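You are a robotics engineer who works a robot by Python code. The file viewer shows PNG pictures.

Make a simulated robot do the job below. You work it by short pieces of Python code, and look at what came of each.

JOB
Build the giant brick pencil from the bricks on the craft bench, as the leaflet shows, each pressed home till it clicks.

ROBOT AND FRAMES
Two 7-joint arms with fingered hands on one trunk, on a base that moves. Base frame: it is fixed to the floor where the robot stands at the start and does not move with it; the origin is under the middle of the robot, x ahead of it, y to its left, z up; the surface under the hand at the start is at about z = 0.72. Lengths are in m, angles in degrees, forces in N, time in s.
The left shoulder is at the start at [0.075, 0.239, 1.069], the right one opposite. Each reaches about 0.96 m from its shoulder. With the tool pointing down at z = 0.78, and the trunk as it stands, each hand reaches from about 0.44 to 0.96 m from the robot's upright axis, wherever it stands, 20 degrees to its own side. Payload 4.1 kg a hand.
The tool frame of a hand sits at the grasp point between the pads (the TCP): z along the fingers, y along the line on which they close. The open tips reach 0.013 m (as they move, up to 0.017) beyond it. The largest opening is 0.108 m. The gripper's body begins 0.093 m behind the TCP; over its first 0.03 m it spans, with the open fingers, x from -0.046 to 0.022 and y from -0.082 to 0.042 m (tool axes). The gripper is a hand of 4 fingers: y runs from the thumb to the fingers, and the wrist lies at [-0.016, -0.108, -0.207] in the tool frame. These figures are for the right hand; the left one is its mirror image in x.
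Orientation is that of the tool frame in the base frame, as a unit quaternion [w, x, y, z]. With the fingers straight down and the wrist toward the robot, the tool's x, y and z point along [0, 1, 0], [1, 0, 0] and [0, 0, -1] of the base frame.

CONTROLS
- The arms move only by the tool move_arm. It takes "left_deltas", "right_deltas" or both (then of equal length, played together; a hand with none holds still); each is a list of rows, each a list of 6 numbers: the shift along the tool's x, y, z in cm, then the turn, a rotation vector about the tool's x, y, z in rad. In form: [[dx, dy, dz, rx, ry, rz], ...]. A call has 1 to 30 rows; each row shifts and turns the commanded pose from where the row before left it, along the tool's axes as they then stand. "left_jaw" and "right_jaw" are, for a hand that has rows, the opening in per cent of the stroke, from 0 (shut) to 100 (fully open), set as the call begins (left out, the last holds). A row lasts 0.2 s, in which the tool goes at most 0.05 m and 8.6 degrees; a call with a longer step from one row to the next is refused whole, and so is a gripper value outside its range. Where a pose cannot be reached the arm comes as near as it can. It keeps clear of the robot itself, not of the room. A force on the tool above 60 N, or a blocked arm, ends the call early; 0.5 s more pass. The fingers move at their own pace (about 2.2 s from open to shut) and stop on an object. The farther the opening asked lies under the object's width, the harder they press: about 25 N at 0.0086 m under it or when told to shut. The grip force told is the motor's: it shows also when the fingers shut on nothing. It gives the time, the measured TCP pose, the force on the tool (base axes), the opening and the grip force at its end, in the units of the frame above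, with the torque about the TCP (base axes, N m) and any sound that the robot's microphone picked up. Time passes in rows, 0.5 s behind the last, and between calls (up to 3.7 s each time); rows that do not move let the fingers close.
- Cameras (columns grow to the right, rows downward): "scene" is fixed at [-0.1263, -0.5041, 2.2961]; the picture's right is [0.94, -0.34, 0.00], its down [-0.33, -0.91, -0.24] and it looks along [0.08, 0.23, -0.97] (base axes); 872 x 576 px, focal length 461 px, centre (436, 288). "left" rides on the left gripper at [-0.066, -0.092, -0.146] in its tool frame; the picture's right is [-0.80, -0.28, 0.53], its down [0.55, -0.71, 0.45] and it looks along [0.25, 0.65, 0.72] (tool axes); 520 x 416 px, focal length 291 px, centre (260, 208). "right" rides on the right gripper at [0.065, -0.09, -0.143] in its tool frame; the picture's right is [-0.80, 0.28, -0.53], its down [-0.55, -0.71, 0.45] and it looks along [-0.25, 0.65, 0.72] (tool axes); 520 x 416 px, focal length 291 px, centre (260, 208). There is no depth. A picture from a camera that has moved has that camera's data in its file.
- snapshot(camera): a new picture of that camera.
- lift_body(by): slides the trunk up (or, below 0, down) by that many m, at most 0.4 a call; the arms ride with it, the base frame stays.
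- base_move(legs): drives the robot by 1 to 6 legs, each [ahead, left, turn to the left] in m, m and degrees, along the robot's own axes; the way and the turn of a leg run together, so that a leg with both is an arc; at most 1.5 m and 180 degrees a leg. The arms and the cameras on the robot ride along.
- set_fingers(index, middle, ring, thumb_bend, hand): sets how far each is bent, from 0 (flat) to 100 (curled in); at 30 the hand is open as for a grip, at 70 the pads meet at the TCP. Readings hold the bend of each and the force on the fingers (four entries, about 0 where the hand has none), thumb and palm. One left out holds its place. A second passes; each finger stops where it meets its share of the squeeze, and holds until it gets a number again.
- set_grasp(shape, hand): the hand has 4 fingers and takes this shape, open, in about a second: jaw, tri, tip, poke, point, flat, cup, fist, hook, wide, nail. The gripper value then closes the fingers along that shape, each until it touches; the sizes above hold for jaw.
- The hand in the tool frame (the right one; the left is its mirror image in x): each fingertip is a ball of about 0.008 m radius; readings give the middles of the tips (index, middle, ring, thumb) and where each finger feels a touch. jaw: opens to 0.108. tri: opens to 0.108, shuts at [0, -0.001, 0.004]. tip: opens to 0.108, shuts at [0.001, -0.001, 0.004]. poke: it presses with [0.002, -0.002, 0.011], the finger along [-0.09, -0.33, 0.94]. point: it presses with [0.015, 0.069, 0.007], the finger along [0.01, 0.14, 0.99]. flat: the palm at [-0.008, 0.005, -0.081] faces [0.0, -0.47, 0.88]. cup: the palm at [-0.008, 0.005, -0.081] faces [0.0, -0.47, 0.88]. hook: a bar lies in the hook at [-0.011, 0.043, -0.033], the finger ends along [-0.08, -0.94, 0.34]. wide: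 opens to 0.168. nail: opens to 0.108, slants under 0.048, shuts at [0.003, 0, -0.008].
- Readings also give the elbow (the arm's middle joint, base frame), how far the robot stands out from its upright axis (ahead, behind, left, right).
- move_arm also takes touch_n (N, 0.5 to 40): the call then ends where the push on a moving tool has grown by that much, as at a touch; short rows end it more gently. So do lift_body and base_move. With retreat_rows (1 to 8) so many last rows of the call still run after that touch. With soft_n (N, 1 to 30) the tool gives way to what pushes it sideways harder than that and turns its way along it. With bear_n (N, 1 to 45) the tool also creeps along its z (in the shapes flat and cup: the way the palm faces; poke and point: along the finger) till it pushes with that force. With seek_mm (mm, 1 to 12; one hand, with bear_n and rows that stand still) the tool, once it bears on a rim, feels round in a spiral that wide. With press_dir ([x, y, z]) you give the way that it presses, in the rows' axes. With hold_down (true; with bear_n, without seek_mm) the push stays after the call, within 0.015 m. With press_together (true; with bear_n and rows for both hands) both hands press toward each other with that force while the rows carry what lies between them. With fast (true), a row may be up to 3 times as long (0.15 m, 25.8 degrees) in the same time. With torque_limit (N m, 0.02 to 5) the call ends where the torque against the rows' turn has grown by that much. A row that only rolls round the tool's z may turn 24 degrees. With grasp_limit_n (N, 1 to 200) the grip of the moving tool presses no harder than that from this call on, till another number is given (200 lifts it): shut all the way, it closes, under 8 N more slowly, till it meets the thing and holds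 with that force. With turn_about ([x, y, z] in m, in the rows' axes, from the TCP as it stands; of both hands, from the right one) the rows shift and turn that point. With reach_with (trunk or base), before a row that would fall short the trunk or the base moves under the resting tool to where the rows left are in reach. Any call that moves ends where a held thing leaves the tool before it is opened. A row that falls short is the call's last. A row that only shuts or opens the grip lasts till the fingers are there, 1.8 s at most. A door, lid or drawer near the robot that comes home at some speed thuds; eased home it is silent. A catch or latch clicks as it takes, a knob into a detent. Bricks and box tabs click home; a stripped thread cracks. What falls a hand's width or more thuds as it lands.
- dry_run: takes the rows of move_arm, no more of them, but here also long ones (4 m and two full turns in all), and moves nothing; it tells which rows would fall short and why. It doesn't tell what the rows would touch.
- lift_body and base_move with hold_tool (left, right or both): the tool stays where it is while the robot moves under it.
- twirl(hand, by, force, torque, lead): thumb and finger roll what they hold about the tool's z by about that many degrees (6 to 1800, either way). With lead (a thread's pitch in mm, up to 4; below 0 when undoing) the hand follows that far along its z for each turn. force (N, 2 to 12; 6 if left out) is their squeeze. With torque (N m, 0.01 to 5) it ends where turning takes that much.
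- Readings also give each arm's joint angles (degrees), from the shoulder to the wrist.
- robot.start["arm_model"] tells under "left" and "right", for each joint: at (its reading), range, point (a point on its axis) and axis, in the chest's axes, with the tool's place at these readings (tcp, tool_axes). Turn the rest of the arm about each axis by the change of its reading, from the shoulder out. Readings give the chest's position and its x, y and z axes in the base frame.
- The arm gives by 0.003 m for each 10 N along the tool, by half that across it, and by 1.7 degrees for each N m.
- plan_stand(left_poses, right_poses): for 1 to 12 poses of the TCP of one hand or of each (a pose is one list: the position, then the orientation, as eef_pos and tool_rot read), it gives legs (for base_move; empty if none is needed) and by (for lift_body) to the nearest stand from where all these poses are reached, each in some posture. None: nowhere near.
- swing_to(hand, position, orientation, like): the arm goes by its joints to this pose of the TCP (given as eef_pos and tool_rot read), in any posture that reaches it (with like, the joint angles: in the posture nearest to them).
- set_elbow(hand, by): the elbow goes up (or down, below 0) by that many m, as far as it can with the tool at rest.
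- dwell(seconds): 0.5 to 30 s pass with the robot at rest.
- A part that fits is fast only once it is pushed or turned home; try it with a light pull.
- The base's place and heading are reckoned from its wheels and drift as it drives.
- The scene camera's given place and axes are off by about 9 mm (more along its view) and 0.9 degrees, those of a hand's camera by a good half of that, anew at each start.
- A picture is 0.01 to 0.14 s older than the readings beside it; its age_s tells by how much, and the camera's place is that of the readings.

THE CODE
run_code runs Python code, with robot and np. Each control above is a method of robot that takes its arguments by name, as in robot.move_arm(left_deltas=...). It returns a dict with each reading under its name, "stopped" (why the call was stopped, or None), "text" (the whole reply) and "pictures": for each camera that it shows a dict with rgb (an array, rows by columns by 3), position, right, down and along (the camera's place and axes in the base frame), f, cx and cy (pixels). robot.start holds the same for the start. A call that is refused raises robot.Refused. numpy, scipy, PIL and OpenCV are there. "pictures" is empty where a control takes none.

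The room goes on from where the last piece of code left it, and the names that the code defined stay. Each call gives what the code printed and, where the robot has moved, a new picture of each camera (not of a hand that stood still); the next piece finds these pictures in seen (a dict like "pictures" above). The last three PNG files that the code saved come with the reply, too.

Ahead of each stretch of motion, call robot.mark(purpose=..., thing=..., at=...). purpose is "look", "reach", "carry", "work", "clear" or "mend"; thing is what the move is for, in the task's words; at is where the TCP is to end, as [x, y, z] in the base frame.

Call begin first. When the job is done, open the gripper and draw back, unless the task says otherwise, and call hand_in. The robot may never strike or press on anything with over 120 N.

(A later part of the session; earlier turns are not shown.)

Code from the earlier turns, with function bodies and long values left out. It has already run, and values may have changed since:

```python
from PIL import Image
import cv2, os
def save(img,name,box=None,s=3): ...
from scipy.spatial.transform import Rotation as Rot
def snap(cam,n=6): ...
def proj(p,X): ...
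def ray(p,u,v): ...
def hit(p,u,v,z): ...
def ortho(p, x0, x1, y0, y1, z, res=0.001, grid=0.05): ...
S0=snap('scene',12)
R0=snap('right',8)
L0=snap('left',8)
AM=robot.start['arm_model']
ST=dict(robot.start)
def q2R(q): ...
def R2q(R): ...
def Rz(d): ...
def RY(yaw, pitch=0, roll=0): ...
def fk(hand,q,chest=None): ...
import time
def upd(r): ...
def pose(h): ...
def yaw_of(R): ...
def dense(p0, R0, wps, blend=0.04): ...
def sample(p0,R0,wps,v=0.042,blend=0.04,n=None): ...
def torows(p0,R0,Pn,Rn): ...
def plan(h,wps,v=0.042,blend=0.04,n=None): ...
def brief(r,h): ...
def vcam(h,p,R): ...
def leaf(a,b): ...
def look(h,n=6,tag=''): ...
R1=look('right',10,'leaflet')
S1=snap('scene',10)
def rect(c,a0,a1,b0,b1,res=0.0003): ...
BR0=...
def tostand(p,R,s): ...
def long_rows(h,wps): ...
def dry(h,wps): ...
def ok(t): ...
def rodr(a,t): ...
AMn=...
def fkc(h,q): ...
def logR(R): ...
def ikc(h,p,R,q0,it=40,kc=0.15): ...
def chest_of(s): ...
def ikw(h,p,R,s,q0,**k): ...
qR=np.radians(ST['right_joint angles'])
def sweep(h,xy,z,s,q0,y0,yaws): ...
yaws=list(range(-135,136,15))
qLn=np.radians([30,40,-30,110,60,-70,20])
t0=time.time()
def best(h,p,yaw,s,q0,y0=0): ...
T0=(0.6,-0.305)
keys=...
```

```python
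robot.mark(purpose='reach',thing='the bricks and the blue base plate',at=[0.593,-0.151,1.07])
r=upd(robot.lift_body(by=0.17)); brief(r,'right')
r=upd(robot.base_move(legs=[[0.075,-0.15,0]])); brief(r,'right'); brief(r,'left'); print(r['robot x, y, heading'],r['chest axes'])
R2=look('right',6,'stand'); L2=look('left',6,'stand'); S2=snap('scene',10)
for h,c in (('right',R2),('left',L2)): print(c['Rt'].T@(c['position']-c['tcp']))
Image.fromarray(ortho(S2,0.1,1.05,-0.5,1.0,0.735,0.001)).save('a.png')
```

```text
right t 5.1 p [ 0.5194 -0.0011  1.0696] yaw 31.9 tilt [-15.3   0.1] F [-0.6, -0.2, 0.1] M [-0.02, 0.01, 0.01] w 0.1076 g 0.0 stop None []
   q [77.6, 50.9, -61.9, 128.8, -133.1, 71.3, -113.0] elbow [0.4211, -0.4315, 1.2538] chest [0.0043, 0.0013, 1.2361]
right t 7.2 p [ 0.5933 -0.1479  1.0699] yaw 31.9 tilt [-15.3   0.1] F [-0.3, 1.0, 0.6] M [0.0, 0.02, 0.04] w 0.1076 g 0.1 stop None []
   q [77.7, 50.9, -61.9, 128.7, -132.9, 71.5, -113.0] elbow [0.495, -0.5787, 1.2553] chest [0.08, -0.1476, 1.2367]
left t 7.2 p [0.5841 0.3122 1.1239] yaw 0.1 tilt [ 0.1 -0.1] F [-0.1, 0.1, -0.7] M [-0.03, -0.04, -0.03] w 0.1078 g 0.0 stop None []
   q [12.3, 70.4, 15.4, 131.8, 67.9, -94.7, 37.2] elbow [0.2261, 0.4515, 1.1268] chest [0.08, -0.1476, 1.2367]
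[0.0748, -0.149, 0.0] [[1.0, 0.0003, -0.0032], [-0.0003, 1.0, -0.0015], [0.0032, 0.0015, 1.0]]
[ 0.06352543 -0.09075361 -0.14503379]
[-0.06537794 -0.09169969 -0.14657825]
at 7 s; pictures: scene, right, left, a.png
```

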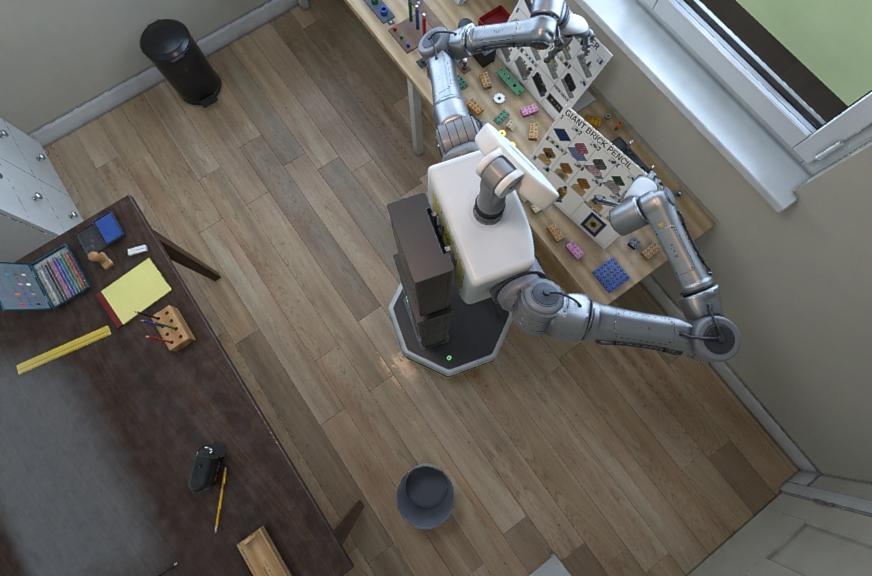

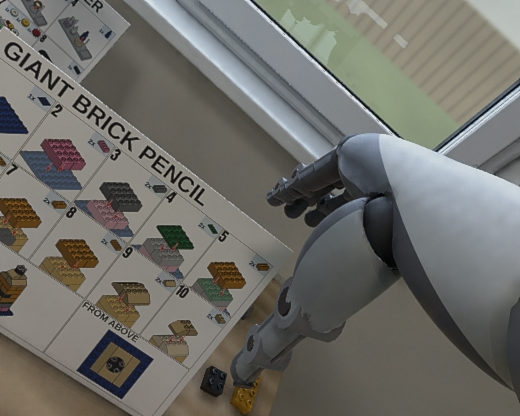

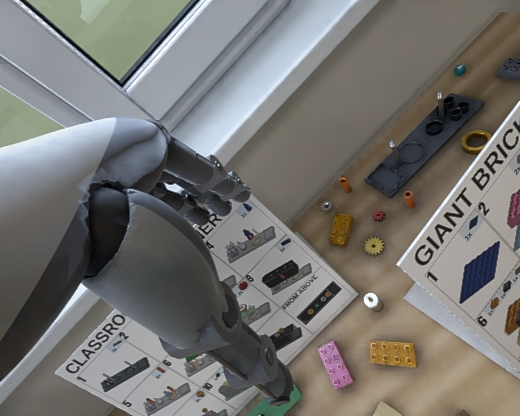

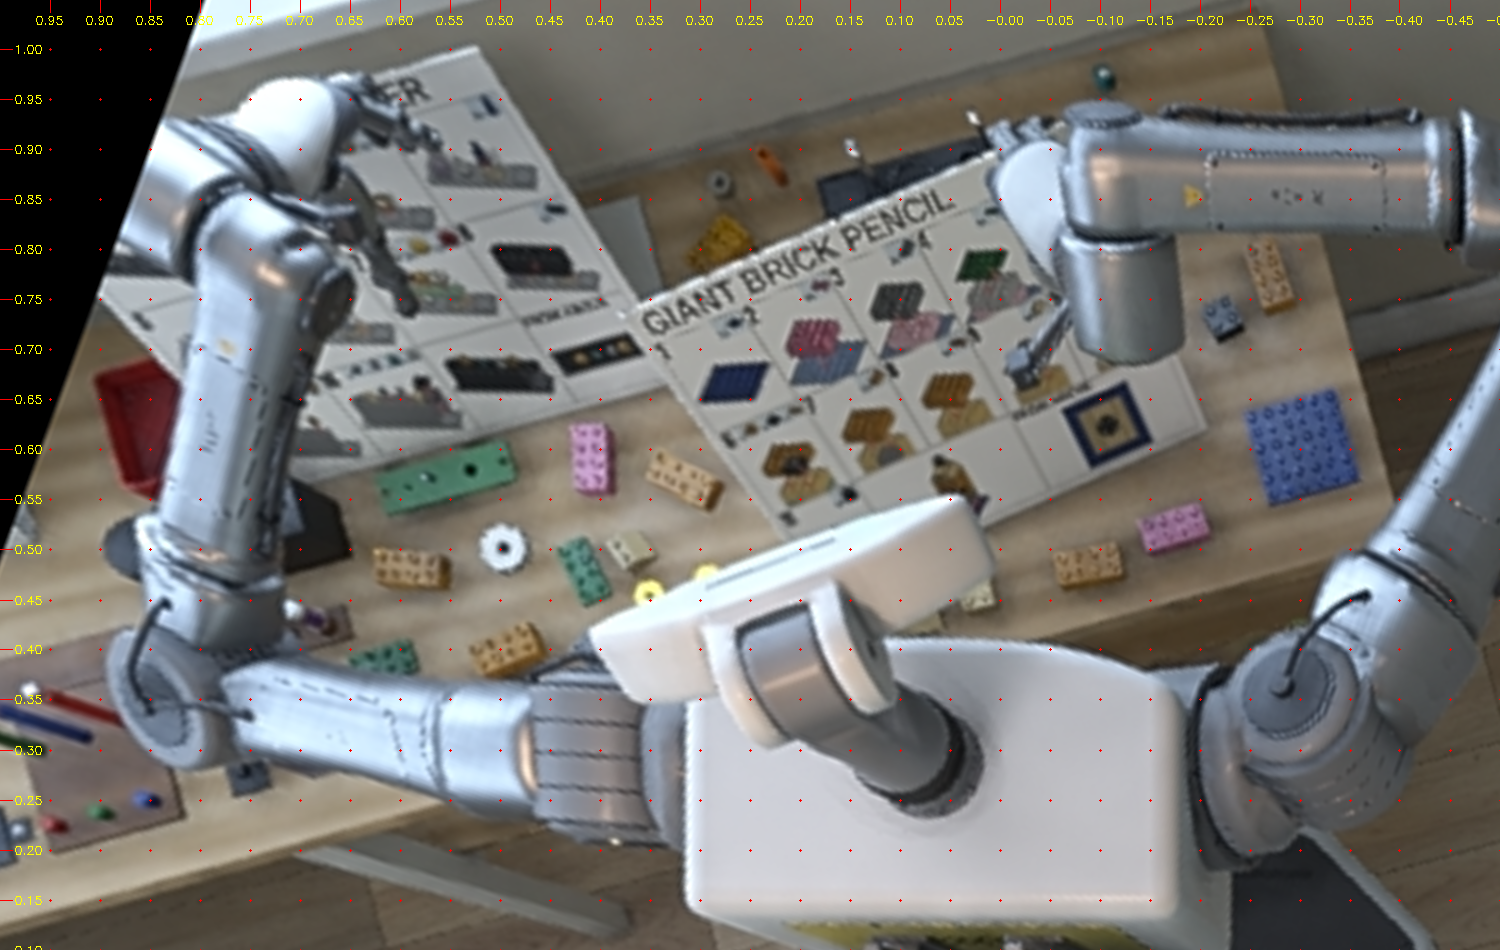

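```python
print(R2['position']-R1['position'],R2['tcp']-R1['tcp'],L2['position']-L0['position'],L2['tcp']-L0['tcp'])
def tri(obs):
    A=np.zeros((3,3));b=np.zeros(3)
    for c,u,v in obs:
        d=ray(c,u,v);M=np.eye(3)-np.outer(d,d);A+=M;b+=M@c['position']
    X=np.linalg.solve(A,b);return X.round(4),[round(float(np.linalg.norm(np.cross(ray(c,u,v),X-c['position']))),4) for c,u,v in obs]
print('pencil TL',tri([(S0,566.3,105.5),(L2,396,265)]))
print('pencil TR',tri([(R0,287,173),(R2,294,252)]),hit(S1,667,190,0.967))
print('pencil BR',tri([(R0,200.8,339.3),(S0,604.3,249.2)]))
print('pencil BL',tri([(R1,5,238),(S0,520.8,172.3)]))
print('sharp BR',tri([(L0,391,169),(L2,359,293)]))
print('sharp TR',tri([(S0,613,56),(R2,131,25)]))
print('sharp TL',hit(L2,54,372,0.967))
print(ST['chest position'])
def stand():
    c=ST['chest position'];return (c[0]-0.004,c[1]-0.001,np.degrees(np.arctan2(ST['chest axes'][0][1],ST['chest axes'][0][0])),c[2]-1.068)
def fkw(h,q):
    c,C=chest_of(stand());t,R,pts,ax=fkc(h,q);return C@t+c,C@R,pts@C.T+c,ax@C.T
qs=np.radians(ST['right_joint angles'])
for tgt,yaw in (((0.52,-0.2,0.86),16.5),((0.56,-0.3,0.9),16.5),((0.56,-0.3,0.95),16.5)):
    m,q,pts=best('right',tgt,yaw,stand(),qLn); print(tgt,m,np.degrees(q).round(0))
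    for s_ in np.linspace(0,1,7):
        t,R,pts,ax=fkw('right',qs+s_*(q-qs)); print('   ',t.round(2),R[:,2].round(2),pts[5].round(2),pts[3].round(2))
```

```text
[ 0.0749 -0.148   0.1691] [ 0.0754 -0.1469  0.1703] [ 0.0751 -0.1479  0.1696] [ 0.0746 -0.1467  0.171 ]
pencil TL (array([0.5991, 0.2412, 0.9769]), [0.0014, 0.0014])
pencil TR (array([ 0.746 , -0.1478,  0.9958]), [0.002, 0.002]) [ 0.77922993 -0.14035768  0.967     ]
pencil BR (array([ 0.6211, -0.2095,  0.7441]), [0.0036, 0.0036])
pencil BL (array([0.4868, 0.2078, 0.6587]), [0.0, 0.0])
sharp BR (array([0.6745, 0.318 , 0.7265]), [0.0005, 0.0005])
sharp TR (array([0.8315, 0.3653, 0.9721]), [0.001, 0.001])
sharp TL [0.72190254 0.81804553 0.967     ]
[0.08, -0.1476, 1.2367]
(0.52, -0.2, 0.86) 10.862846334434478 [ 11.  15. -49. 133.  -5. -99.  38.]
    [ 0.6  -0.15  1.07] [ 0.23  0.14 -0.96] [ 0.47 -0.25  1.24] [ 0.5  -0.58  1.26]
    [ 0.42 -0.04  1.1 ] [-0.5   0.67 -0.55] [ 0.44 -0.24  1.21] [ 0.5  -0.57  1.18]
    [ 0.37 -0.01  1.24] [-0.54  0.72  0.44] [ 0.42 -0.24  1.2 ] [ 0.48 -0.55  1.1 ]
    [ 0.48 -0.07  1.32] [0.25 0.36 0.9 ] [ 0.42 -0.24  1.18] [ 0.44 -0.54  1.02]
    [ 0.62 -0.14  1.24] [ 0.95 -0.02  0.32] [ 0.42 -0.25  1.15] [ 0.38 -0.52  0.96]
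    [ 0.64 -0.19  1.03] [ 0.78 -0.12 -0.62] [ 0.42 -0.25  1.12] [ 0.32 -0.49  0.91]
    [ 0.52 -0.2   0.86] [ 0. -0. -1.] [ 0.42 -0.25  1.07] [ 0.25 -0.46  0.87]
(0.56, -0.3, 0.9) 3.0683949482952 [ 33.  54. -61. 141.  20. -83.  68.]
    [ 0.6  -0.15  1.07] [ 0.23  0.14 -0.96] [ 0.47 -0.25  1.24] [ 0.5  -0.58  1.26]
    [ 0.44 -0.07  1.09] [-0.46  0.66 -0.59] [ 0.44 -0.27  1.23] [ 0.48 -0.6   1.21]
    [ 0.4  -0.05  1.21] [-0.45  0.84  0.3 ] [ 0.43 -0.29  1.23] [ 0.47 -0.61  1.18]
    [ 0.49 -0.08  1.28] [0.34 0.67 0.67] [ 0.44 -0.3   1.22] [ 0.44 -0.63  1.14]
    [ 0.61 -0.14  1.22] [0.94 0.33 0.1 ] [ 0.45 -0.32  1.2 ] [ 0.42 -0.64  1.11]
    [ 0.64 -0.22  1.06] [ 0.71  0.07 -0.7 ] [ 0.46 -0.33  1.16] [ 0.38 -0.65  1.08]
    [ 0.56 -0.3   0.9 ] [-0. -0. -1.] [ 0.46 -0.35  1.11] [ 0.35 -0.66  1.05]
(0.56, -0.3, 0.95) -1 [ 47.  62. -69. 144.  27. -81.  78.]
    [ 0.6  -0.15  1.07] [ 0.23  0.14 -0.96] [ 0.47 -0.25  1.24] [ 0.5  -0.58  1.26]
    [ 0.44 -0.08  1.1 ] [-0.46  0.65 -0.6 ] [ 0.44 -0.27  1.24] [ 0.48 -0.6   1.23]
    [ 0.39 -0.06  1.21] [-0.44  0.86  0.26] [ 0.43 -0.29  1.24] [ 0.47 -0.62  1.21]
    [ 0.48 -0.08  1.29] [0.34 0.73 0.59] [ 0.43 -0.31  1.24] [ 0.45 -0.63  1.18]
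    [ 0.6  -0.13  1.23] [0.92 0.4  0.02] [ 0.45 -0.32  1.23] [ 0.43 -0.65  1.17]
    [ 0.64 -0.21  1.09] [ 0.67  0.11 -0.73] [ 0.46 -0.34  1.2 ] [ 0.41 -0.67  1.15]
    [ 0.57 -0.31  0.94] [-0.   -0.01 -1.  ] [ 0.47 -0.35  1.15] [ 0.38 -0.68  1.13]
at 7 s; pictures: none, as the robot has not moved
```

```python
keys=[('T',T0,0.74,16.5),('Tm',T0,0.84,16.5),('Th',T0,0.93,16.5),('T-73',T0,0.86,-73.5),('p1',BR0['pink1'],0.738,16.5),('p1h',BR0['pink1'],0.82,16.5),('gr2',BR0['gray2'],0.738,21),('gr2h',BR0['gray2'],0.82,21),('s4b',BR0['s4b'],0.738,60),('s4bh',BR0['s4b'],0.82,60),('oA98',BR0['oA'],0.738,98),('oA-82',BR0['oA'],0.738,-82),('oB',BR0['oB'],0.738,17),('blk',BR0['blk'],0.738,25),('s4a',BR0['s4a'],0.738,100)]
print(' '*26,' '.join('%5s'%k[0] for k in keys))
for s in [(0.075,-0.149,0,0.17),(0.075,-0.149,0,0.08),(0.075,-0.149,0,0.0),(0.075,-0.149,0,-0.08),(0.11,-0.149,0,0.17),(0.11,-0.149,0,0.08),(0.15,-0.149,0,0.17),(0.15,-0.149,0,0.08),(0.2,-0.149,0,0.17),(0.2,-0.25,0,0.17)]:
    print('%-26s'%str(s),' '.join('%5d'%best('right',(xy[0],xy[1],z),y,s,qs)[0] for n,xy,z,y in keys))
for nm,wps in {'p1':[((0.52,-0.2,0.86),RY(16.5)),((0.521,-0.175,0.738),RY(16.5)),((0.521,-0.175,0.78),RY(16.5)),((0.585,-0.31,0.78),RY(16.5)),((0.585,-0.31,0.743),RY(16.5))],
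  'gr2':[((0.7,-0.3,0.95),RY(16.5)),((0.885,-0.165,0.85),RY(21)),((0.885,-0.155,0.738),RY(21))],
  's4b':[((0.7,-0.3,0.95),RY(16.5)),((0.868,-0.25,0.85),RY(60)),((0.868,-0.25,0.738),RY(60))]}.items():
    print(nm,dry('right',wps))
```

```text
T    Tm    Th  T-73    p1   p1h   gr2  gr2h   s4b  s4bh  oA98 oA-82    oB   blk   s4a
(0.075, -0.149, 0, 0.17)       8    18    20    24     4    13    -1     6    -1    -1    20    18    36    29    10
(0.075, -0.149, 0, 0.08)      17    20    18    23    14    14     7    13    -1    -1    21    22    42    37    15
(0.075, -0.149, 0, 0.0)       20    18    19    22    15    12    13    14    -1    -1    19    26    45    45    18
(0.075, -0.149, 0, -0.08)     18    19    24    19    12    12    14    12    -1    -1    15    26    39    41    -1
(0.11, -0.149, 0, 0.17)        4    15    13    23     3    12    12    24    -1    -1    24    17    26    22    12
(0.11, -0.149, 0, 0.08)       14    13    11    23    13    10    24    26    -1    -1    26    20    34    30    16
(0.15, -0.149, 0, 0.17)        0    11     6    23     3    12    38    41    -1    -1    20    15    19    15    14
(0.15, -0.149, 0, 0.08)       10     6     4    24    12     5    41    39    -1    -1    24    18    28    24    18
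(0.2, -0.149, 0, 0.17)        -1     4    -1    24     5     9    35    40     6    -1    15    12    12     9    14
(0.2, -0.25, 0, 0.17)          0    10     4    28    16    19    33    39    -1    -1    20     0    14    12    -1
p1 every row is in reach
right fingertips at the last pose, as now bent (base frame): [[0.64, -0.285, 0.739], [0.647, -0.303, 0.739], [0.652, -0.321, 0.743], [0.528, -0.336, 0.741]]
gr2 right hand would fall short: row 3 (row 3: joint 7 at its end (1 is at the shoulder); short by 0.044 m and 0.0 degrees; another posture of the arm reaches the last pose; with reach_with the robot looks for a place from which the rows are in reach)
right fingertips at the last pose, as now bent (base frame): [[0.938, -0.126, 0.734], [0.946, -0.143, 0.734], [0.952, -0.16, 0.738], [0.83, -0.185, 0.736]]
s4b right hand would fall short: row 3 (row 3: joint 5 at its end (1 is at the shoulder); short by 0.028 m and 0.0 degrees; another posture of the arm reaches the last pose; with reach_with the robot looks for a place from which the rows are in reach)
right fingertips at the last pose, as now bent (base frame): [[0.89, -0.194, 0.734], [0.907, -0.203, 0.734], [0.923, -0.212, 0.738], [0.843, -0.308, 0.736]]
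at 7 s; pictures: scene
```

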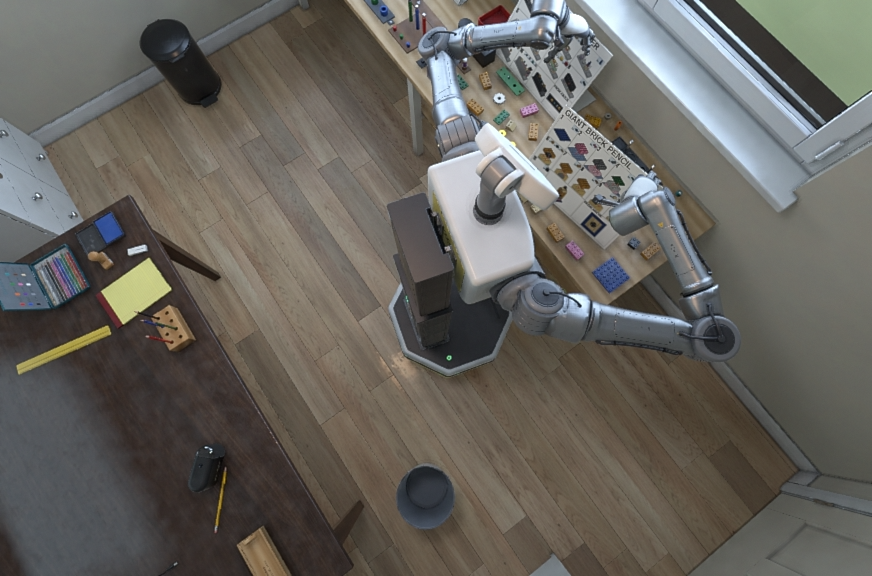

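```python
ZT=0.724
LEAF={'pencil':(np.array([0.460,0.172,0.724]),np.array([0.625,-0.21,0.724]),np.array([0.148,0.066,0.248])),
      'sharp':(np.array([0.565,0.771,0.724]),np.array([0.6745,0.318,0.724]),np.array([0.157,0.047,0.248]))}
OBST={}   # name:(x,y,radius,top)
TOWER=dict(c=np.array([0.60,-0.305]),yaw=16.5,top=0.735)
def d_leaf(X,L):
    a,b,up=L;e=b-a;le=np.linalg.norm(e);e=e/le;f=up-e*(up@e);lf=np.linalg.norm(f);f=f/lf
    Y=X-a;s=np.clip(Y@e,0,le);t=np.clip(Y@f,0,lf);return np.linalg.norm(Y-s[:,None]*e-t[:,None]*f,axis=1)-0.002
def d_tower(X):
    Y=(X-np.r_[TOWER['c'],0])@Rz(TOWER['yaw']);d=np.stack([np.abs(Y[:,0])-0.032,np.abs(Y[:,1])-0.032,Y[:,2]-TOWER['top']],1)
    return np.linalg.norm(np.maximum(d,0),axis=1)+np.minimum(d.max(1),0)
def hand_sph(h,w,held=None):
    S=[];y=w/2+0.008;k=0.032+0.45*y
    for x in (0.009,-0.01,-0.028):
        S+=[(x,y,0.004,0.009),(x,(y+k)/2,-0.014,0.01),(x,k,-0.032,0.011),(x,0.04,-0.06,0.013),(x,0.028,-0.088,0.016)]
    S+=[(-0.004,-y,0.003,0.009),(-0.005,-(y+0.045)/2,-0.02,0.011),(-0.005,-0.045,-0.045,0.013),(-0.005,-0.04,-0.08,0.022),(-0.012,-0.02,-0.115,0.045),(-0.014,-0.06,-0.155,0.048),(-0.016,-0.108,-0.207,0.06),(0.065,-0.09,-0.143,0.022)]
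    if held is not None:
        for sx in (-1,0,1):
            for sy in (-1,0,1): S.append((sx*(held[0]-0.006),sy*(held[1]-0.006),0.009,0.008))
    S=np.array(S,float)
    if h=='left':S[:,0]*=-1
    return S
def check(h,Pn,Rn,w=0.08,held=None,verbose=True,q=None,s=None):
    S=hand_sph(h,w,held);q=np.radians(ST[h+'_joint angles']) if q is None else q;s=stand() if s is None else s;out={};mm=(999,0)
    for i,(p,R) in enumerate(zip(Pn,Rn)):
        q,e,m,pts=ikw(h,p,R,s,q,it=10,kc=0.1)
        if e>0.002:m=-1000*e
        if m<mm[0]:mm=(round(m),i)
        c,C=chest_of(s);ax=fkc(h,q)[3]@C.T
        arm=[np.r_[pts[3]+t*(pts[5]-pts[3]),0.06] for t in np.linspace(0,1,8)]+[np.r_[pts[2]+t*(pts[3]-pts[2]),0.06] for t in np.linspace(0,1,6)]
        wc=p+R@np.array([-0.016 if h=='right' else 0.016,-0.108,-0.207]);arm+=[np.r_[wc+t*ax[5],0.05] for t in (-0.07,0.07)]
        arm=np.array(arm)
        for part,X,rad in (('hand',S[:,:3]@R.T+p,S[:,3]),('arm',arm[:,:3],arm[:,3])):
            D={k:d_leaf(X,L) for k,L in LEAF.items()};D['tower']=d_tower(X)
            for k,(x,y,r_,top) in OBST.items(): D[k]=np.hypot(np.maximum(np.hypot(X[:,0]-x,X[:,1]-y)-r_,0),np.maximum(X[:,2]-top,0))
            if part=='arm':D['table']=X[:,2]-ZT
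            for k,d in D.items():
                v=(d-rad).min()
                if v<out.get((part,k),(9,))[0]:out[(part,k)]=(round(float(v),3),i)
    if verbose:print(h,'rows',len(Pn),'margin',mm,'q',np.degrees(q).round(0),{k[0]+'-'+k[1]:v for k,v in out.items() if v[0]<0.06})
    return out,mm
def prep(h,wps,w=0.08,held=None,v=0.042,blend=0.04,n=None):
    p0,R0_=pose(h);Pn,Rn=sample(p0,R0_,wps,v,blend,n);check(h,Pn,Rn,w,held);rows=torows(p0,R0_,Pn,Rn)
    t=robot.dry_run(**{h+'_deltas':rows[:30]})['text'];print('dry:',t.split('\n')[0][:300]);return rows,ok(t)
tgt=np.array([0.521,-0.175,0.80])
rows,good=prep('right',[((0.53,-0.18,0.92),RY(18)),(tgt,RY(16.5))],w=0.1)
if good:
    robot.mark(purpose='reach',thing='the first pink brick',at=list(tgt))
    r=upd(robot.move_arm(right_deltas=rows,right_jaw=55));brief(r,'right');print(r['right_fingertips'],r['right_bend'])
    R3=look('right',8,'pink1');print(R3['Rt'].T@(R3['position']-R3['tcp']))
    save(R3['rgb'],'a.png',(60,140,380,416),4)
```

```text
right rows 9 margin (9, 8) q [  67.   36.  -92.  122. -155.   77.  -85.] {'hand-pencil': (0.048, 8)}
dry: every row is in reach
right t 9.3 p [ 0.5191 -0.1776  0.7999] yaw 16.8 tilt [-0.1 -0.1] F [-0.2, -0.3, -0.3] M [-0.02, -0.02, 0.01] w 0.0589 g 0.1 stop None ["right joints allow a turn about the tool's z of: [340.0, -150.0]"]
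   q [56.1, 38.1, -80.6, 122.3, -157.7, 79.9, -96.9] elbow [0.4699, -0.5476, 1.0854] chest [0.08, -0.1476, 1.2369]
[[0.0097, 0.0373, 0.0041], [-0.0101, 0.0384, 0.0043], [-0.0272, 0.0377, -0.0001], [-0.0039, -0.0383, 0.0026]] [48.0, 48.0, 48.0, 48.0]
[ 0.06458508 -0.08939777 -0.14321057]
at 9 s; pictures: scene, right, a.png
```

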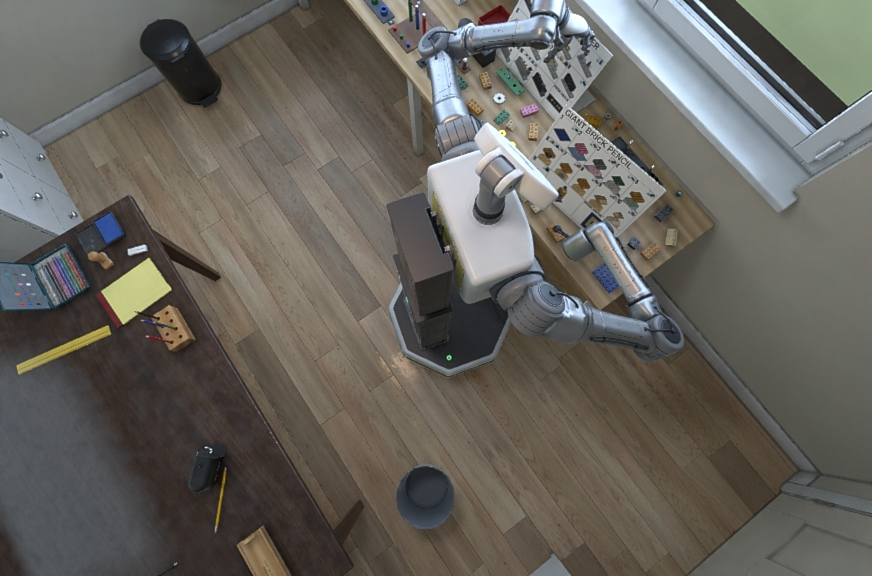

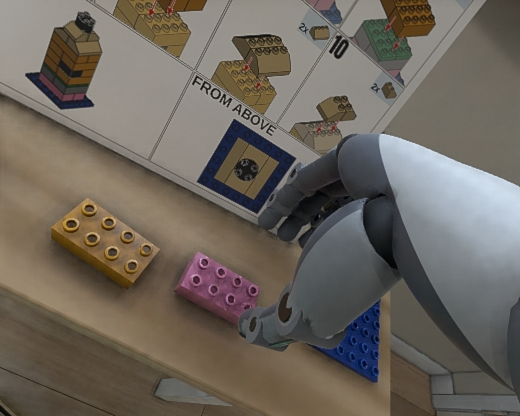

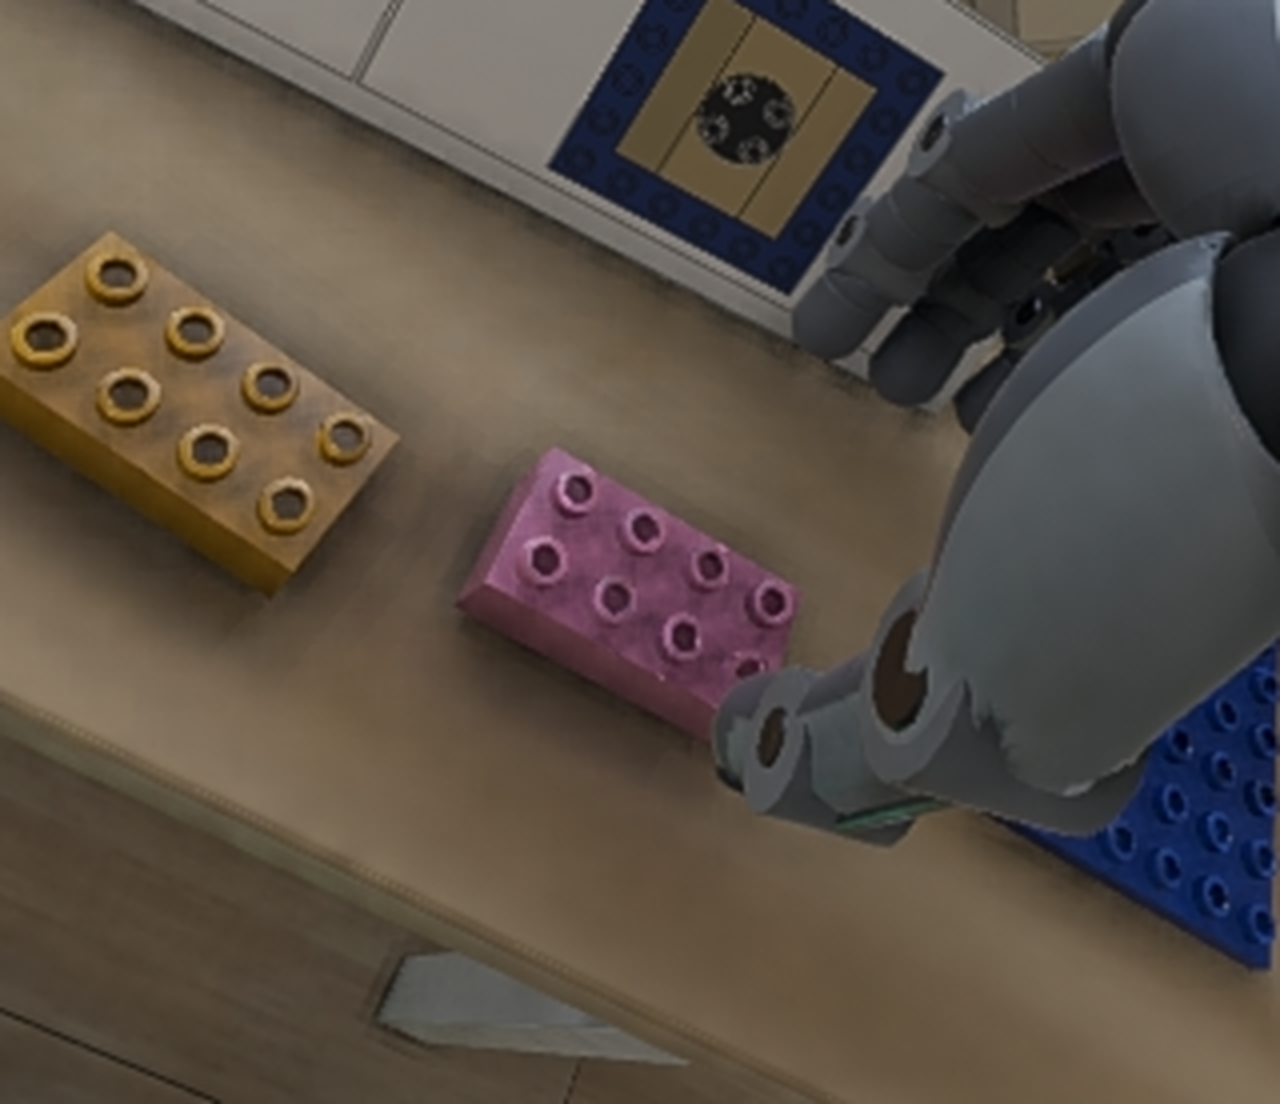

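```python
from scipy.ndimage import map_coordinates, gaussian_filter
G=dict(gap=0.0002,H=0.0192,HP=0.0064,sh=0.0036,ro=0.0048,ri=0.003,lip=0.0035)
PITCH=0.016
def shape(kind):
    # local frame: origin bottom centre, x = long axis (for slopes x = along the stud row, slope faces -y)
    nx,ny,h={'b24':(4,2,G['H']),'b22':(2,2,G['H']),'p24':(4,2,G['HP']),'p66':(6,6,G['HP']),'s4':(4,2,G['H']),'s2':(2,2,G['H']),'rnd':(2,2,G['H']),'b44':(4,4,G['H']),'p44':(4,4,G['HP'])}[kind]
    a=nx*PITCH/2-G['gap'];b=ny*PITCH/2-G['gap']
    studs=[((i-(nx-1)/2)*PITCH,(j-(ny-1)/2)*PITCH) for i in range(nx) for j in range(ny)]
    if kind in('s4','s2'):
        studs=[s for s in studs if s[1]>0];prof=[(-b,0),(b,0),(b,h),(0,h),(-b,G['lip'])]
    else: prof=[(-b,0),(b,0),(b,h),(-b,h)]
    if kind=='rnd':
        N=24;ring=[(a*np.cos(t),a*np.sin(t)) for t in np.arange(N)*2*np.pi/N]
        V=[(x,y,0) for x,y in ring]+[(x,y,h) for x,y in ring]
        E=[(i,(i+1)%N) for i in range(N)]+[(N+i,N+(i+1)%N) for i in range(N)]
    else:
        n=len(prof);V=[(-a,y,z) for y,z in prof]+[(a,y,z) for y,z in prof]
        E=[(i,(i+1)%n) for i in range(n)]+[(n+i,n+(i+1)%n) for i in range(n)]+[(i,n+i) for i in range(n)]
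    V=np.array(V,float)
    from scipy.spatial import ConvexHull
    eq=np.unique(ConvexHull(V).equations.round(7),axis=0)
    return dict(V=V,E=E,eq=eq,studs=np.array(studs),h=h,a=a,b=b)
def samples(sh,step=0.002):
    X=[];T=[];K=[]
    for i,j in sh['E']:
        A,B=sh['V'][i],sh['V'][j];L=np.linalg.norm(B-A);n=max(1,int(L/step))
        for s in (np.arange(n)+.5)/n:
            if L>0.01 and min(s,1-s)*L<0.0015: continue
            X.append(A+s*(B-A));T.append((B-A)/L);K.append(0 if max(A[2],B[2])>1e-6 else 3)
    for x,y in sh['studs']:
        for t in np.arange(14)*2*np.pi/14:
            for k,r_ in ((1,G['ri']),(2,G['ro'])):
                X.append((x+r_*np.cos(t),y+r_*np.sin(t),sh['h']+G['sh']));T.append((-np.sin(t),np.cos(t),0));K.append(k)
    return np.array(X),np.array(T),np.array(K)
def occluded(Xw,C,sh,p,R,eps=0.0004):
    # does the segment from Xw to camera C pass through the body or its studs
    O=(Xw-p)@R;D=(C-p)@R-O;D/=np.linalg.norm(D,axis=1)[:,None]
    n=sh['eq'][:,:3];d=sh['eq'][:,3]+0.00005
    num=-(O@n.T+d);den=D@n.T
    with np.errstate(divide='ignore',invalid='ignore'): t=num/den
    tin=np.where(den<0,t,-1e9).max(1);tout=np.where(den>0,t,1e9).min(1)
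    occ=(tout>np.maximum(tin,0)+eps)
    for zz in (0.0,0.33,0.66,0.98):
        tt=(sh['h']+zz*G['sh']-O[:,2])/D[:,2];Q=O[:,:2]+tt[:,None]*D[:,:2]
        dd=np.linalg.norm(Q[:,None]-sh['studs'][None],axis=2).min(1)
        occ|=(tt>-1e-5)&(dd<G['ro']+0.0005)&(O[:,2]<sh['h']+G['sh']-1e-4)
    return occ
def obj(kind,x,y,z,yaw): return dict(kind=kind,p=np.array([x,y,z],float),R=Rz(yaw))
def oyaw(o): return np.degrees(np.arctan2(o['R'][1,0],o['R'][0,0]))
def measure(c,parts,others=(),mask=None,rng=3.0):
    img=c.get('f32')
    if img is None: img=c['f32']=np.sqrt(c['rgb'].astype(np.float32)+8)*12
    Xs=[];Ts=[];Ks=[]
    allp=[(shape(o['kind']),o) for o in list(parts)+list(others)]
    for sh,o in allp[:len(parts)]:
        X,T,K=samples(sh);Xs.append(X@o['R'].T+o['p']);Ts.append(T@o['R'].T);Ks.append(K)
    X=np.vstack(Xs);T=np.vstack(Ts);K=np.concatenate(Ks);vis=np.ones(len(X),bool)
    for k,(sh,o) in enumerate(allp): vis&=~occluded(X,c['position'],sh,o['p'],o['R'])
    uv=proj(c,X);tv=proj(c,X+1e-4*T)-uv;tv/=np.linalg.norm(tv,axis=1)[:,None]+1e-12;nv=np.stack([-tv[:,1],tv[:,0]],1)
    H,W=img.shape[:2];vis&=(uv[:,0]>4)&(uv[:,0]<W-4)&(uv[:,1]>4)&(uv[:,1]<H-4)
    if mask is not None: vis&=~mask[np.clip(uv[:,1].astype(int),0,H-1),np.clip(uv[:,0].astype(int),0,W-1)]
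    X,K,uv,tv,nv=X[vis],K[vis],uv[vis],tv[vis],nv[vis]   # for rings nv points outward
    s=np.arange(-rng-.5,rng+.51,0.25);prof=0
    for off in (-0.6,0,0.6):
        Q=uv[:,None]+s[None,:,None]*nv[:,None]+off*tv[:,None]
        prof=prof+np.stack([map_coordinates(img[...,k],[Q[...,1]-.5,Q[...,0]-.5],order=1,mode='nearest') for k in range(3)],-1)/3
    g=prof[:,4:]-prof[:,:-4];s=s[2:-2];g=gaussian_filter(g,(0,1.2,0),mode='nearest')
    lum=g.mean(2);chrom=np.linalg.norm(g-lum[...,None],axis=2)
    e=np.hypot(lum,1.3*chrom);e[K==1]=np.maximum(lum[K==1],0);e[K==2]=np.maximum(-lum[K==2],0)
    ew=e*np.exp(-0.5*(s/(0.8*rng))**2);pk=np.zeros_like(e,bool);pk[:,1:-1]=(e[:,1:-1]>=e[:,:-2])&(e[:,1:-1]>e[:,2:])
    ew=ew*pk;i=np.clip(ew.argmax(1),1,len(s)-2);ar=np.arange(len(X));a,b,d=e[ar,i-1],e[ar,i],e[ar,i+1]
    off=s[i]+0.25*np.clip(0.5*(a-d)/(a-2*b+d-1e-9),-1,1);w=np.clip((b-1.0)/6,0,1)*(ew.max(1)>0)*np.array([1,0.8,0.5,0.5])[K]
    return X,K,nv,uv+off[:,None]*nv,w
def moved(o,x,c0):
    Q=Rot.from_rotvec(x[3:]).as_matrix();return dict(o,p=c0+Q@(o['p']-c0)+x[:3],R=Q@o['R'])
def fit(cs,parts,dof='xyzr',others=(),masks=None,rngs=(5,4,3,2,1.5,1.5,1.5),prior=None,verbose=True):
    # dof: x y z, r yaw, t tilt ; cs: one view or a list
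    if isinstance(cs,dict): cs=[cs];masks=[masks]
    if masks is None: masks=[None]*len(cs)
    single=isinstance(parts,dict);parts=[parts] if single else list(parts)
    idx=[i for i,k in enumerate('xyzttr') if k in dof];tot=np.zeros(6)
    for rng in rngs:
        c0=parts[0]['p']+parts[0]['R']@[0,0,shape(parts[0]['kind'])['h']];Js=[];rs=[];ws=[]
        for c,mk in zip(cs,masks):
            X,K,nv,m,w=measure(c,parts,others,mk,rng);uv=proj(c,X);J=[]
            for i in idx:
                x=np.zeros(6);x[i]=1e-5;Y=c0+(X-c0)@Rot.from_rotvec(x[3:]).as_matrix().T+x[:3];J.append(((proj(c,Y)-uv)*nv).sum(1)/1e-5)
            Js.append(np.array(J).T);rs.append(((m-uv)*nv).sum(1));ws.append(w)
        J=np.vstack(Js);r_=np.concatenate(rs);w=np.concatenate(ws);d=np.zeros(len(idx))
        Pm=np.diag([(1/prior[i]**2 if prior is not None and prior[i] else 0) for i in idx])
        for it in range(12):
            res=r_-J@d;sc=max(0.3,rng*0.25);ww=w/(1+(res/sc)**2)**2/0.5**2
            A=J.T@(ww[:,None]*J)+Pm+1e-6*np.eye(len(idx));d=np.linalg.solve(A,J.T@(ww*r_)-Pm@tot[idx])
        x=np.zeros(6);x[idx]=d;tot+=x;parts=[moved(o,x,c0) for o in parts]
    res=r_-J@d;inl=(np.abs(res)<0.6)&(w>0.1);sd=np.sqrt(np.diag(np.linalg.inv(A)))
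    o=parts[0];tl=np.degrees([np.arctan2(o['R'][0,2],o['R'][2,2]),np.arctan2(o['R'][1,2],o['R'][2,2])])
    if verbose:print(o['kind'],o['p'].round(4),'yaw %.2f'%oyaw(o),'lean',tl.round(2),'inl %d/%d'%(inl.sum(),(w>0.1).sum()),'rms %.2f'%np.sqrt((res[inl]**2).mean()),'sd',(sd*np.array([1e3,1e3,1e3,57,57,57])[idx]).round(2))
    fit.score=(w*np.exp(-0.5*(res/0.4)**2)).sum();fit.cov=np.linalg.inv(A)
    return parts[0] if single else parts
def draw(c,parts,name,box=None,s=5,mask=None,pts=()):
    if box is None:
        uv=np.vstack([proj(c,shape(o['kind'])['V']@o['R'].T+o['p']) for o in parts]);box=(int(max(0,uv[:,0].min()-20)),int(max(0,uv[:,1].min()-20)),int(min(c['rgb'].shape[1],uv[:,0].max()+20)),int(min(c['rgb'].shape[0],uv[:,1].max()+20)))
    s=min(s,1000/max(box[2]-box[0],box[3]-box[1]))
    src=(255*(c['rgb']/255.)**0.75).astype(np.uint8)
    im=np.array(Image.fromarray(src).crop(box).resize((int((box[2]-box[0])*s),int((box[3]-box[1])*s)),Image.BICUBIC))
    allp=[(shape(o['kind']),o) for o in parts]
    for sh,o in allp:
        X,T,K=samples(sh);X=X@o['R'].T+o['p'];vis=np.ones(len(X),bool)
        for s2,o2 in allp: vis&=~occluded(X,c['position'],s2,o2['p'],o2['R'])
        uv=proj(c,X[vis])
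        if mask is not None: uv=uv[~mask[np.clip(uv[:,1].astype(int),0,mask.shape[0]-1),np.clip(uv[:,0].astype(int),0,mask.shape[1]-1)]]
        for u,v in uv: cv2.circle(im,(int(((u-box[0])*s-.5)*16),int(((v-box[1])*s-.5)*16)),18,(0,255,255),-1,cv2.LINE_AA,4)
    for X,rad in pts:
        u,v=proj(c,X)[0];rr=c['f']*rad/((X-c['position'])@c['along']);cv2.circle(im,(int((u-box[0])*s),int((v-box[1])*s)),int(rr*s),(255,0,0),1,cv2.LINE_AA)
    Image.fromarray(im).save(name)
def fromstuds(c,kind,uv0,uv1,z=None):
    # uv0, uv1: pixels of two diagonally opposite corner studs (first at -x,-y)
    sh=shape(kind);z=ZT if z is None else z;A=hit(c,*uv0,z+sh['h']+G['sh']);B=hit(c,*uv1,z+sh['h']+G['sh']);a,b=sh['studs'][0],sh['studs'][-1]
    yaw=np.degrees(np.arctan2(*(B-A)[1::-1])-np.arctan2(*(b-a)[::-1]));m=(A+B)/2-Rz(yaw)@np.r_[(a+b)/2,0];return obj(kind,m[0],m[1],z,yaw)
oA=fromstuds(R3,'b24',(60+115/4,140+275/4),(60+287/4,140+503/4));print(oA['p'],oyaw(oA))
```

```text
[ 0.48705297 -0.09879367  0.724     ] -115.50627646239796
at 9 s; pictures: none, as the robot has not moved
```

```python
oA=fromstuds(R3,'b24',(60+287/4,140+503/4),(60+115/4,140+275/4))
p1=fromstuds(R3,'b24',(60+748/4,140+672/4),(60+575/4,140+490/4))
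print(oyaw(oA),oyaw(p1))
oA=fit(R3,oA,'xyzr');p1=fit(R3,p1,'xyzr');oA6=fit(R3,oA,'xyzrt');p16=fit(R3,p1,'xyzrt')
tips=[(R3['tcp']+R3['Rt']@np.array(t),0.008) for t in ST['right_fingertips']]
draw(R3,[oA],'a.png',s=8);draw(R3,[p1],'b.png',box=(160,180,330,360),s=7,pts=tips)
```

```text
64.49372353760205 71.25287745492525
b24 [ 0.493  -0.0956  0.7084] yaw 64.17 lean [0. 0.] inl 100/160 rms 0.32 sd [0.27 0.19 0.74 0.21]
b24 [ 0.5303 -0.1804  0.7107] yaw 70.10 lean [0. 0.] inl 90/140 rms 0.32 sd [0.51 0.21 0.95 0.29]
b24 [ 0.4905 -0.0965  0.7109] yaw 63.64 lean [4.31 1.03] inl 110/158 rms 0.31 sd [0.3  0.19 0.81 0.61 0.75 0.27]
b24 [ 0.5307 -0.1838  0.7092] yaw 65.98 lean [2.15 8.2 ] inl 111/156 rms 0.29 sd [0.38 0.16 0.72 0.66 0.76 0.43]
at 9 s; pictures: a.png, b.png
```

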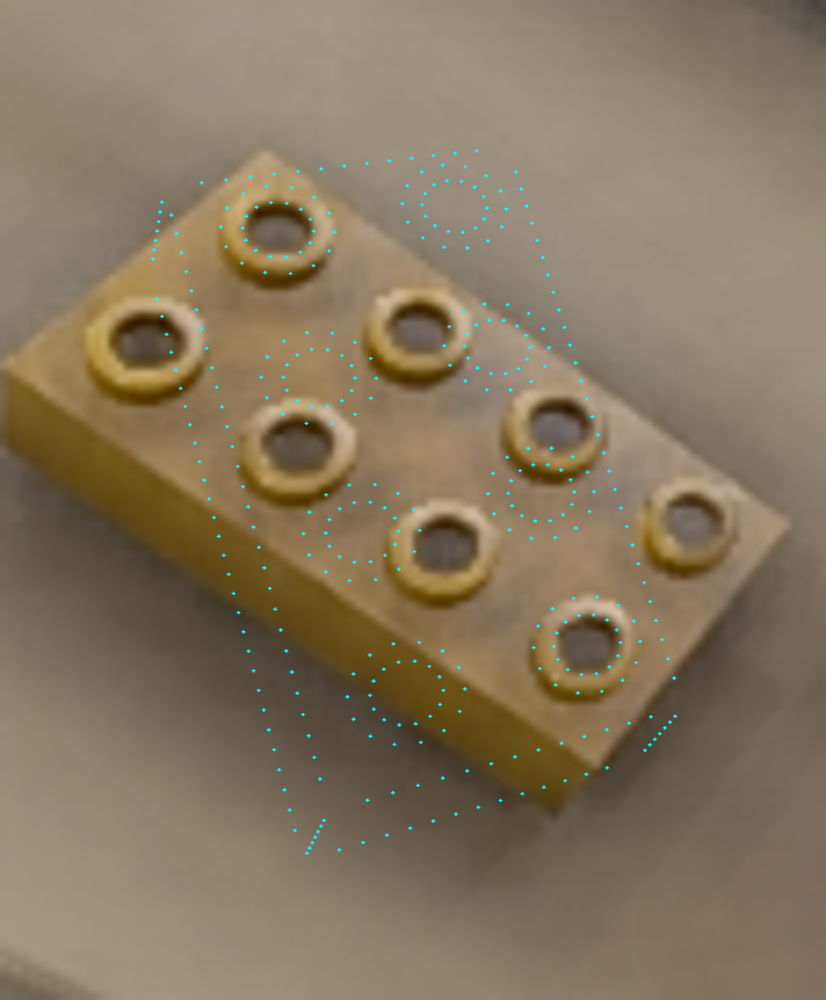

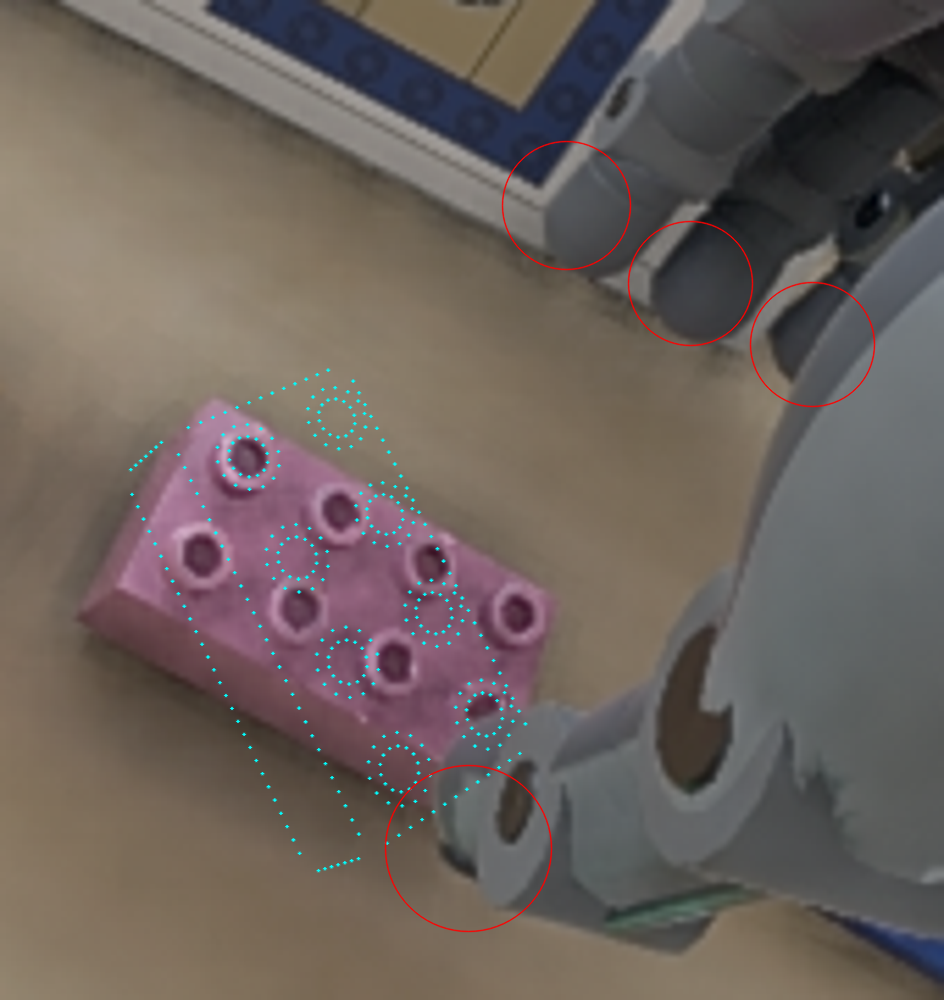

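```python
def coarse(c,o,dxy=0.012,dyaw=10,mask=None,others=(),step=0.001,ystep=2.0,dz=(0,)):
    parts=[o] if isinstance(o,dict) else list(o)
    img=gaussian_filter(np.sqrt(c['rgb'].astype(np.float32)+8)*12,(0.9,0.9,0));gy,gx=np.gradient(img,axis=(0,1))
    allp=[(shape(q['kind']),q) for q in parts+list(others)];X=[];T=[];K=[]
    for sh,q in allp[:len(parts)]:
        a,b,k=samples(sh,0.003);X.append(a@q['R'].T+q['p']);T.append(b@q['R'].T);K.append(k)
    X=np.vstack(X);T=np.vstack(T);K=np.concatenate(K);vis=np.ones(len(X),bool)
    for sh,q in allp: vis&=~occluded(X,c['position'],sh,q['p'],q['R'])
    X,T,K=X[vis],T[vis],K[vis];c0=parts[0]['p'];g=np.arange(-dxy,dxy+1e-9,step);D=np.array([(a,b,z) for a in g for b in g for z in dz]);bestv=(-1,);H,W=img.shape[:2]
    for dy in np.arange(-dyaw,dyaw+1e-9,ystep):
        Q=Rz(dy);Y=c0+(X-c0)@Q.T;tv=proj(c,Y+1e-4*T@Q.T)-proj(c,Y);tv/=np.linalg.norm(tv,axis=1)[:,None];nv=np.stack([-tv[:,1],tv[:,0]],1)
        uv=proj(c,(Y[None]+D[:,None]).reshape(-1,3)).reshape(len(D),len(Y),2);ui=np.clip(uv[...,0].astype(int),0,W-1);vi=np.clip(uv[...,1].astype(int),0,H-1)
        gn=gx[vi,ui]*nv[None,:,0,None]+gy[vi,ui]*nv[None,:,1,None];lum=gn.mean(2);e=np.hypot(lum,1.3*np.linalg.norm(gn-lum[...,None],axis=2))
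        e[:,K==1]=1.5*lum[:,K==1];e[:,K==2]=-0.7*lum[:,K==2];e=np.clip(e,-5,5)
        if mask is not None:e=e*~mask[vi,ui]
        sc=e.sum(1);i=sc.argmax()
        if sc[i]>bestv[0]:bestv=(sc[i],D[i],dy)
    x=np.r_[bestv[1],0,0,np.radians(bestv[2])];out=[moved(q,x,c0) for q in parts]
    return out[0] if isinstance(o,dict) else out
def handmask(c,sat=0.16,grow=2,seed=None):
    im=gaussian_filter(c['rgb'].astype(float),(0.8,0.8,0));mx=im.max(2);mn=im.min(2);warm=(im[...,0]-im[...,2])/(mx+10)
    m=((mx-mn)/(mx+10)<0.22)&(warm<0.08)
    from scipy.ndimage import label,binary_dilation,binary_fill_holes,binary_opening,binary_closing
    m=binary_opening(m,iterations=1);lab,n=label(m);W=im.shape[1];sx=[(450,220),(340,260)] if c['hand']=='right' else [(70,200),(170,260)]
    m=np.isin(lab,[lab[v,u] for u,v in sx if lab[v,u]>0]);m=binary_fill_holes(binary_closing(m,iterations=3));return binary_dilation(m,iterations=grow)
mk=handmask(R3)
oA=coarse(R3,obj('b24',*BR0['oA'][:2],0.715,98),mask=mk);p1=coarse(R3,obj('b24',*BR0['pink1'][:2],0.715,106),mask=mk)
oA=fit(R3,oA,'xyzr');p1=fit(R3,p1,'xyzr',masks=mk);oA6=fit(R3,oA,'xyzrt');p16=fit(R3,p1,'xyzrt',masks=mk)
draw(R3,[oA],'a.png',s=8);draw(R3,[p1],'b.png',s=8,mask=mk)
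```

```text
b24 [ 0.493  -0.0957  0.7083] yaw 101.04 lean [0. 0.] inl 303/342 rms 0.26 sd [0.11 0.08 0.31 0.11]
b24 [ 0.531  -0.1808  0.7094] yaw 107.48 lean [0. 0.] inl 305/326 rms 0.26 sd [0.23 0.08 0.44 0.14]
b24 [ 0.4932 -0.0959  0.7084] yaw 100.80 lean [-0.47  0.54] inl 322/360 rms 0.25 sd [0.1  0.07 0.29 0.29 0.29 0.14]
b24 [ 0.531  -0.1809  0.7093] yaw 107.32 lean [-0.08  0.5 ] inl 310/326 rms 0.26 sd [0.24 0.08 0.45 0.35 0.33 0.19]
at 9 s; pictures: a.png, b.png
```

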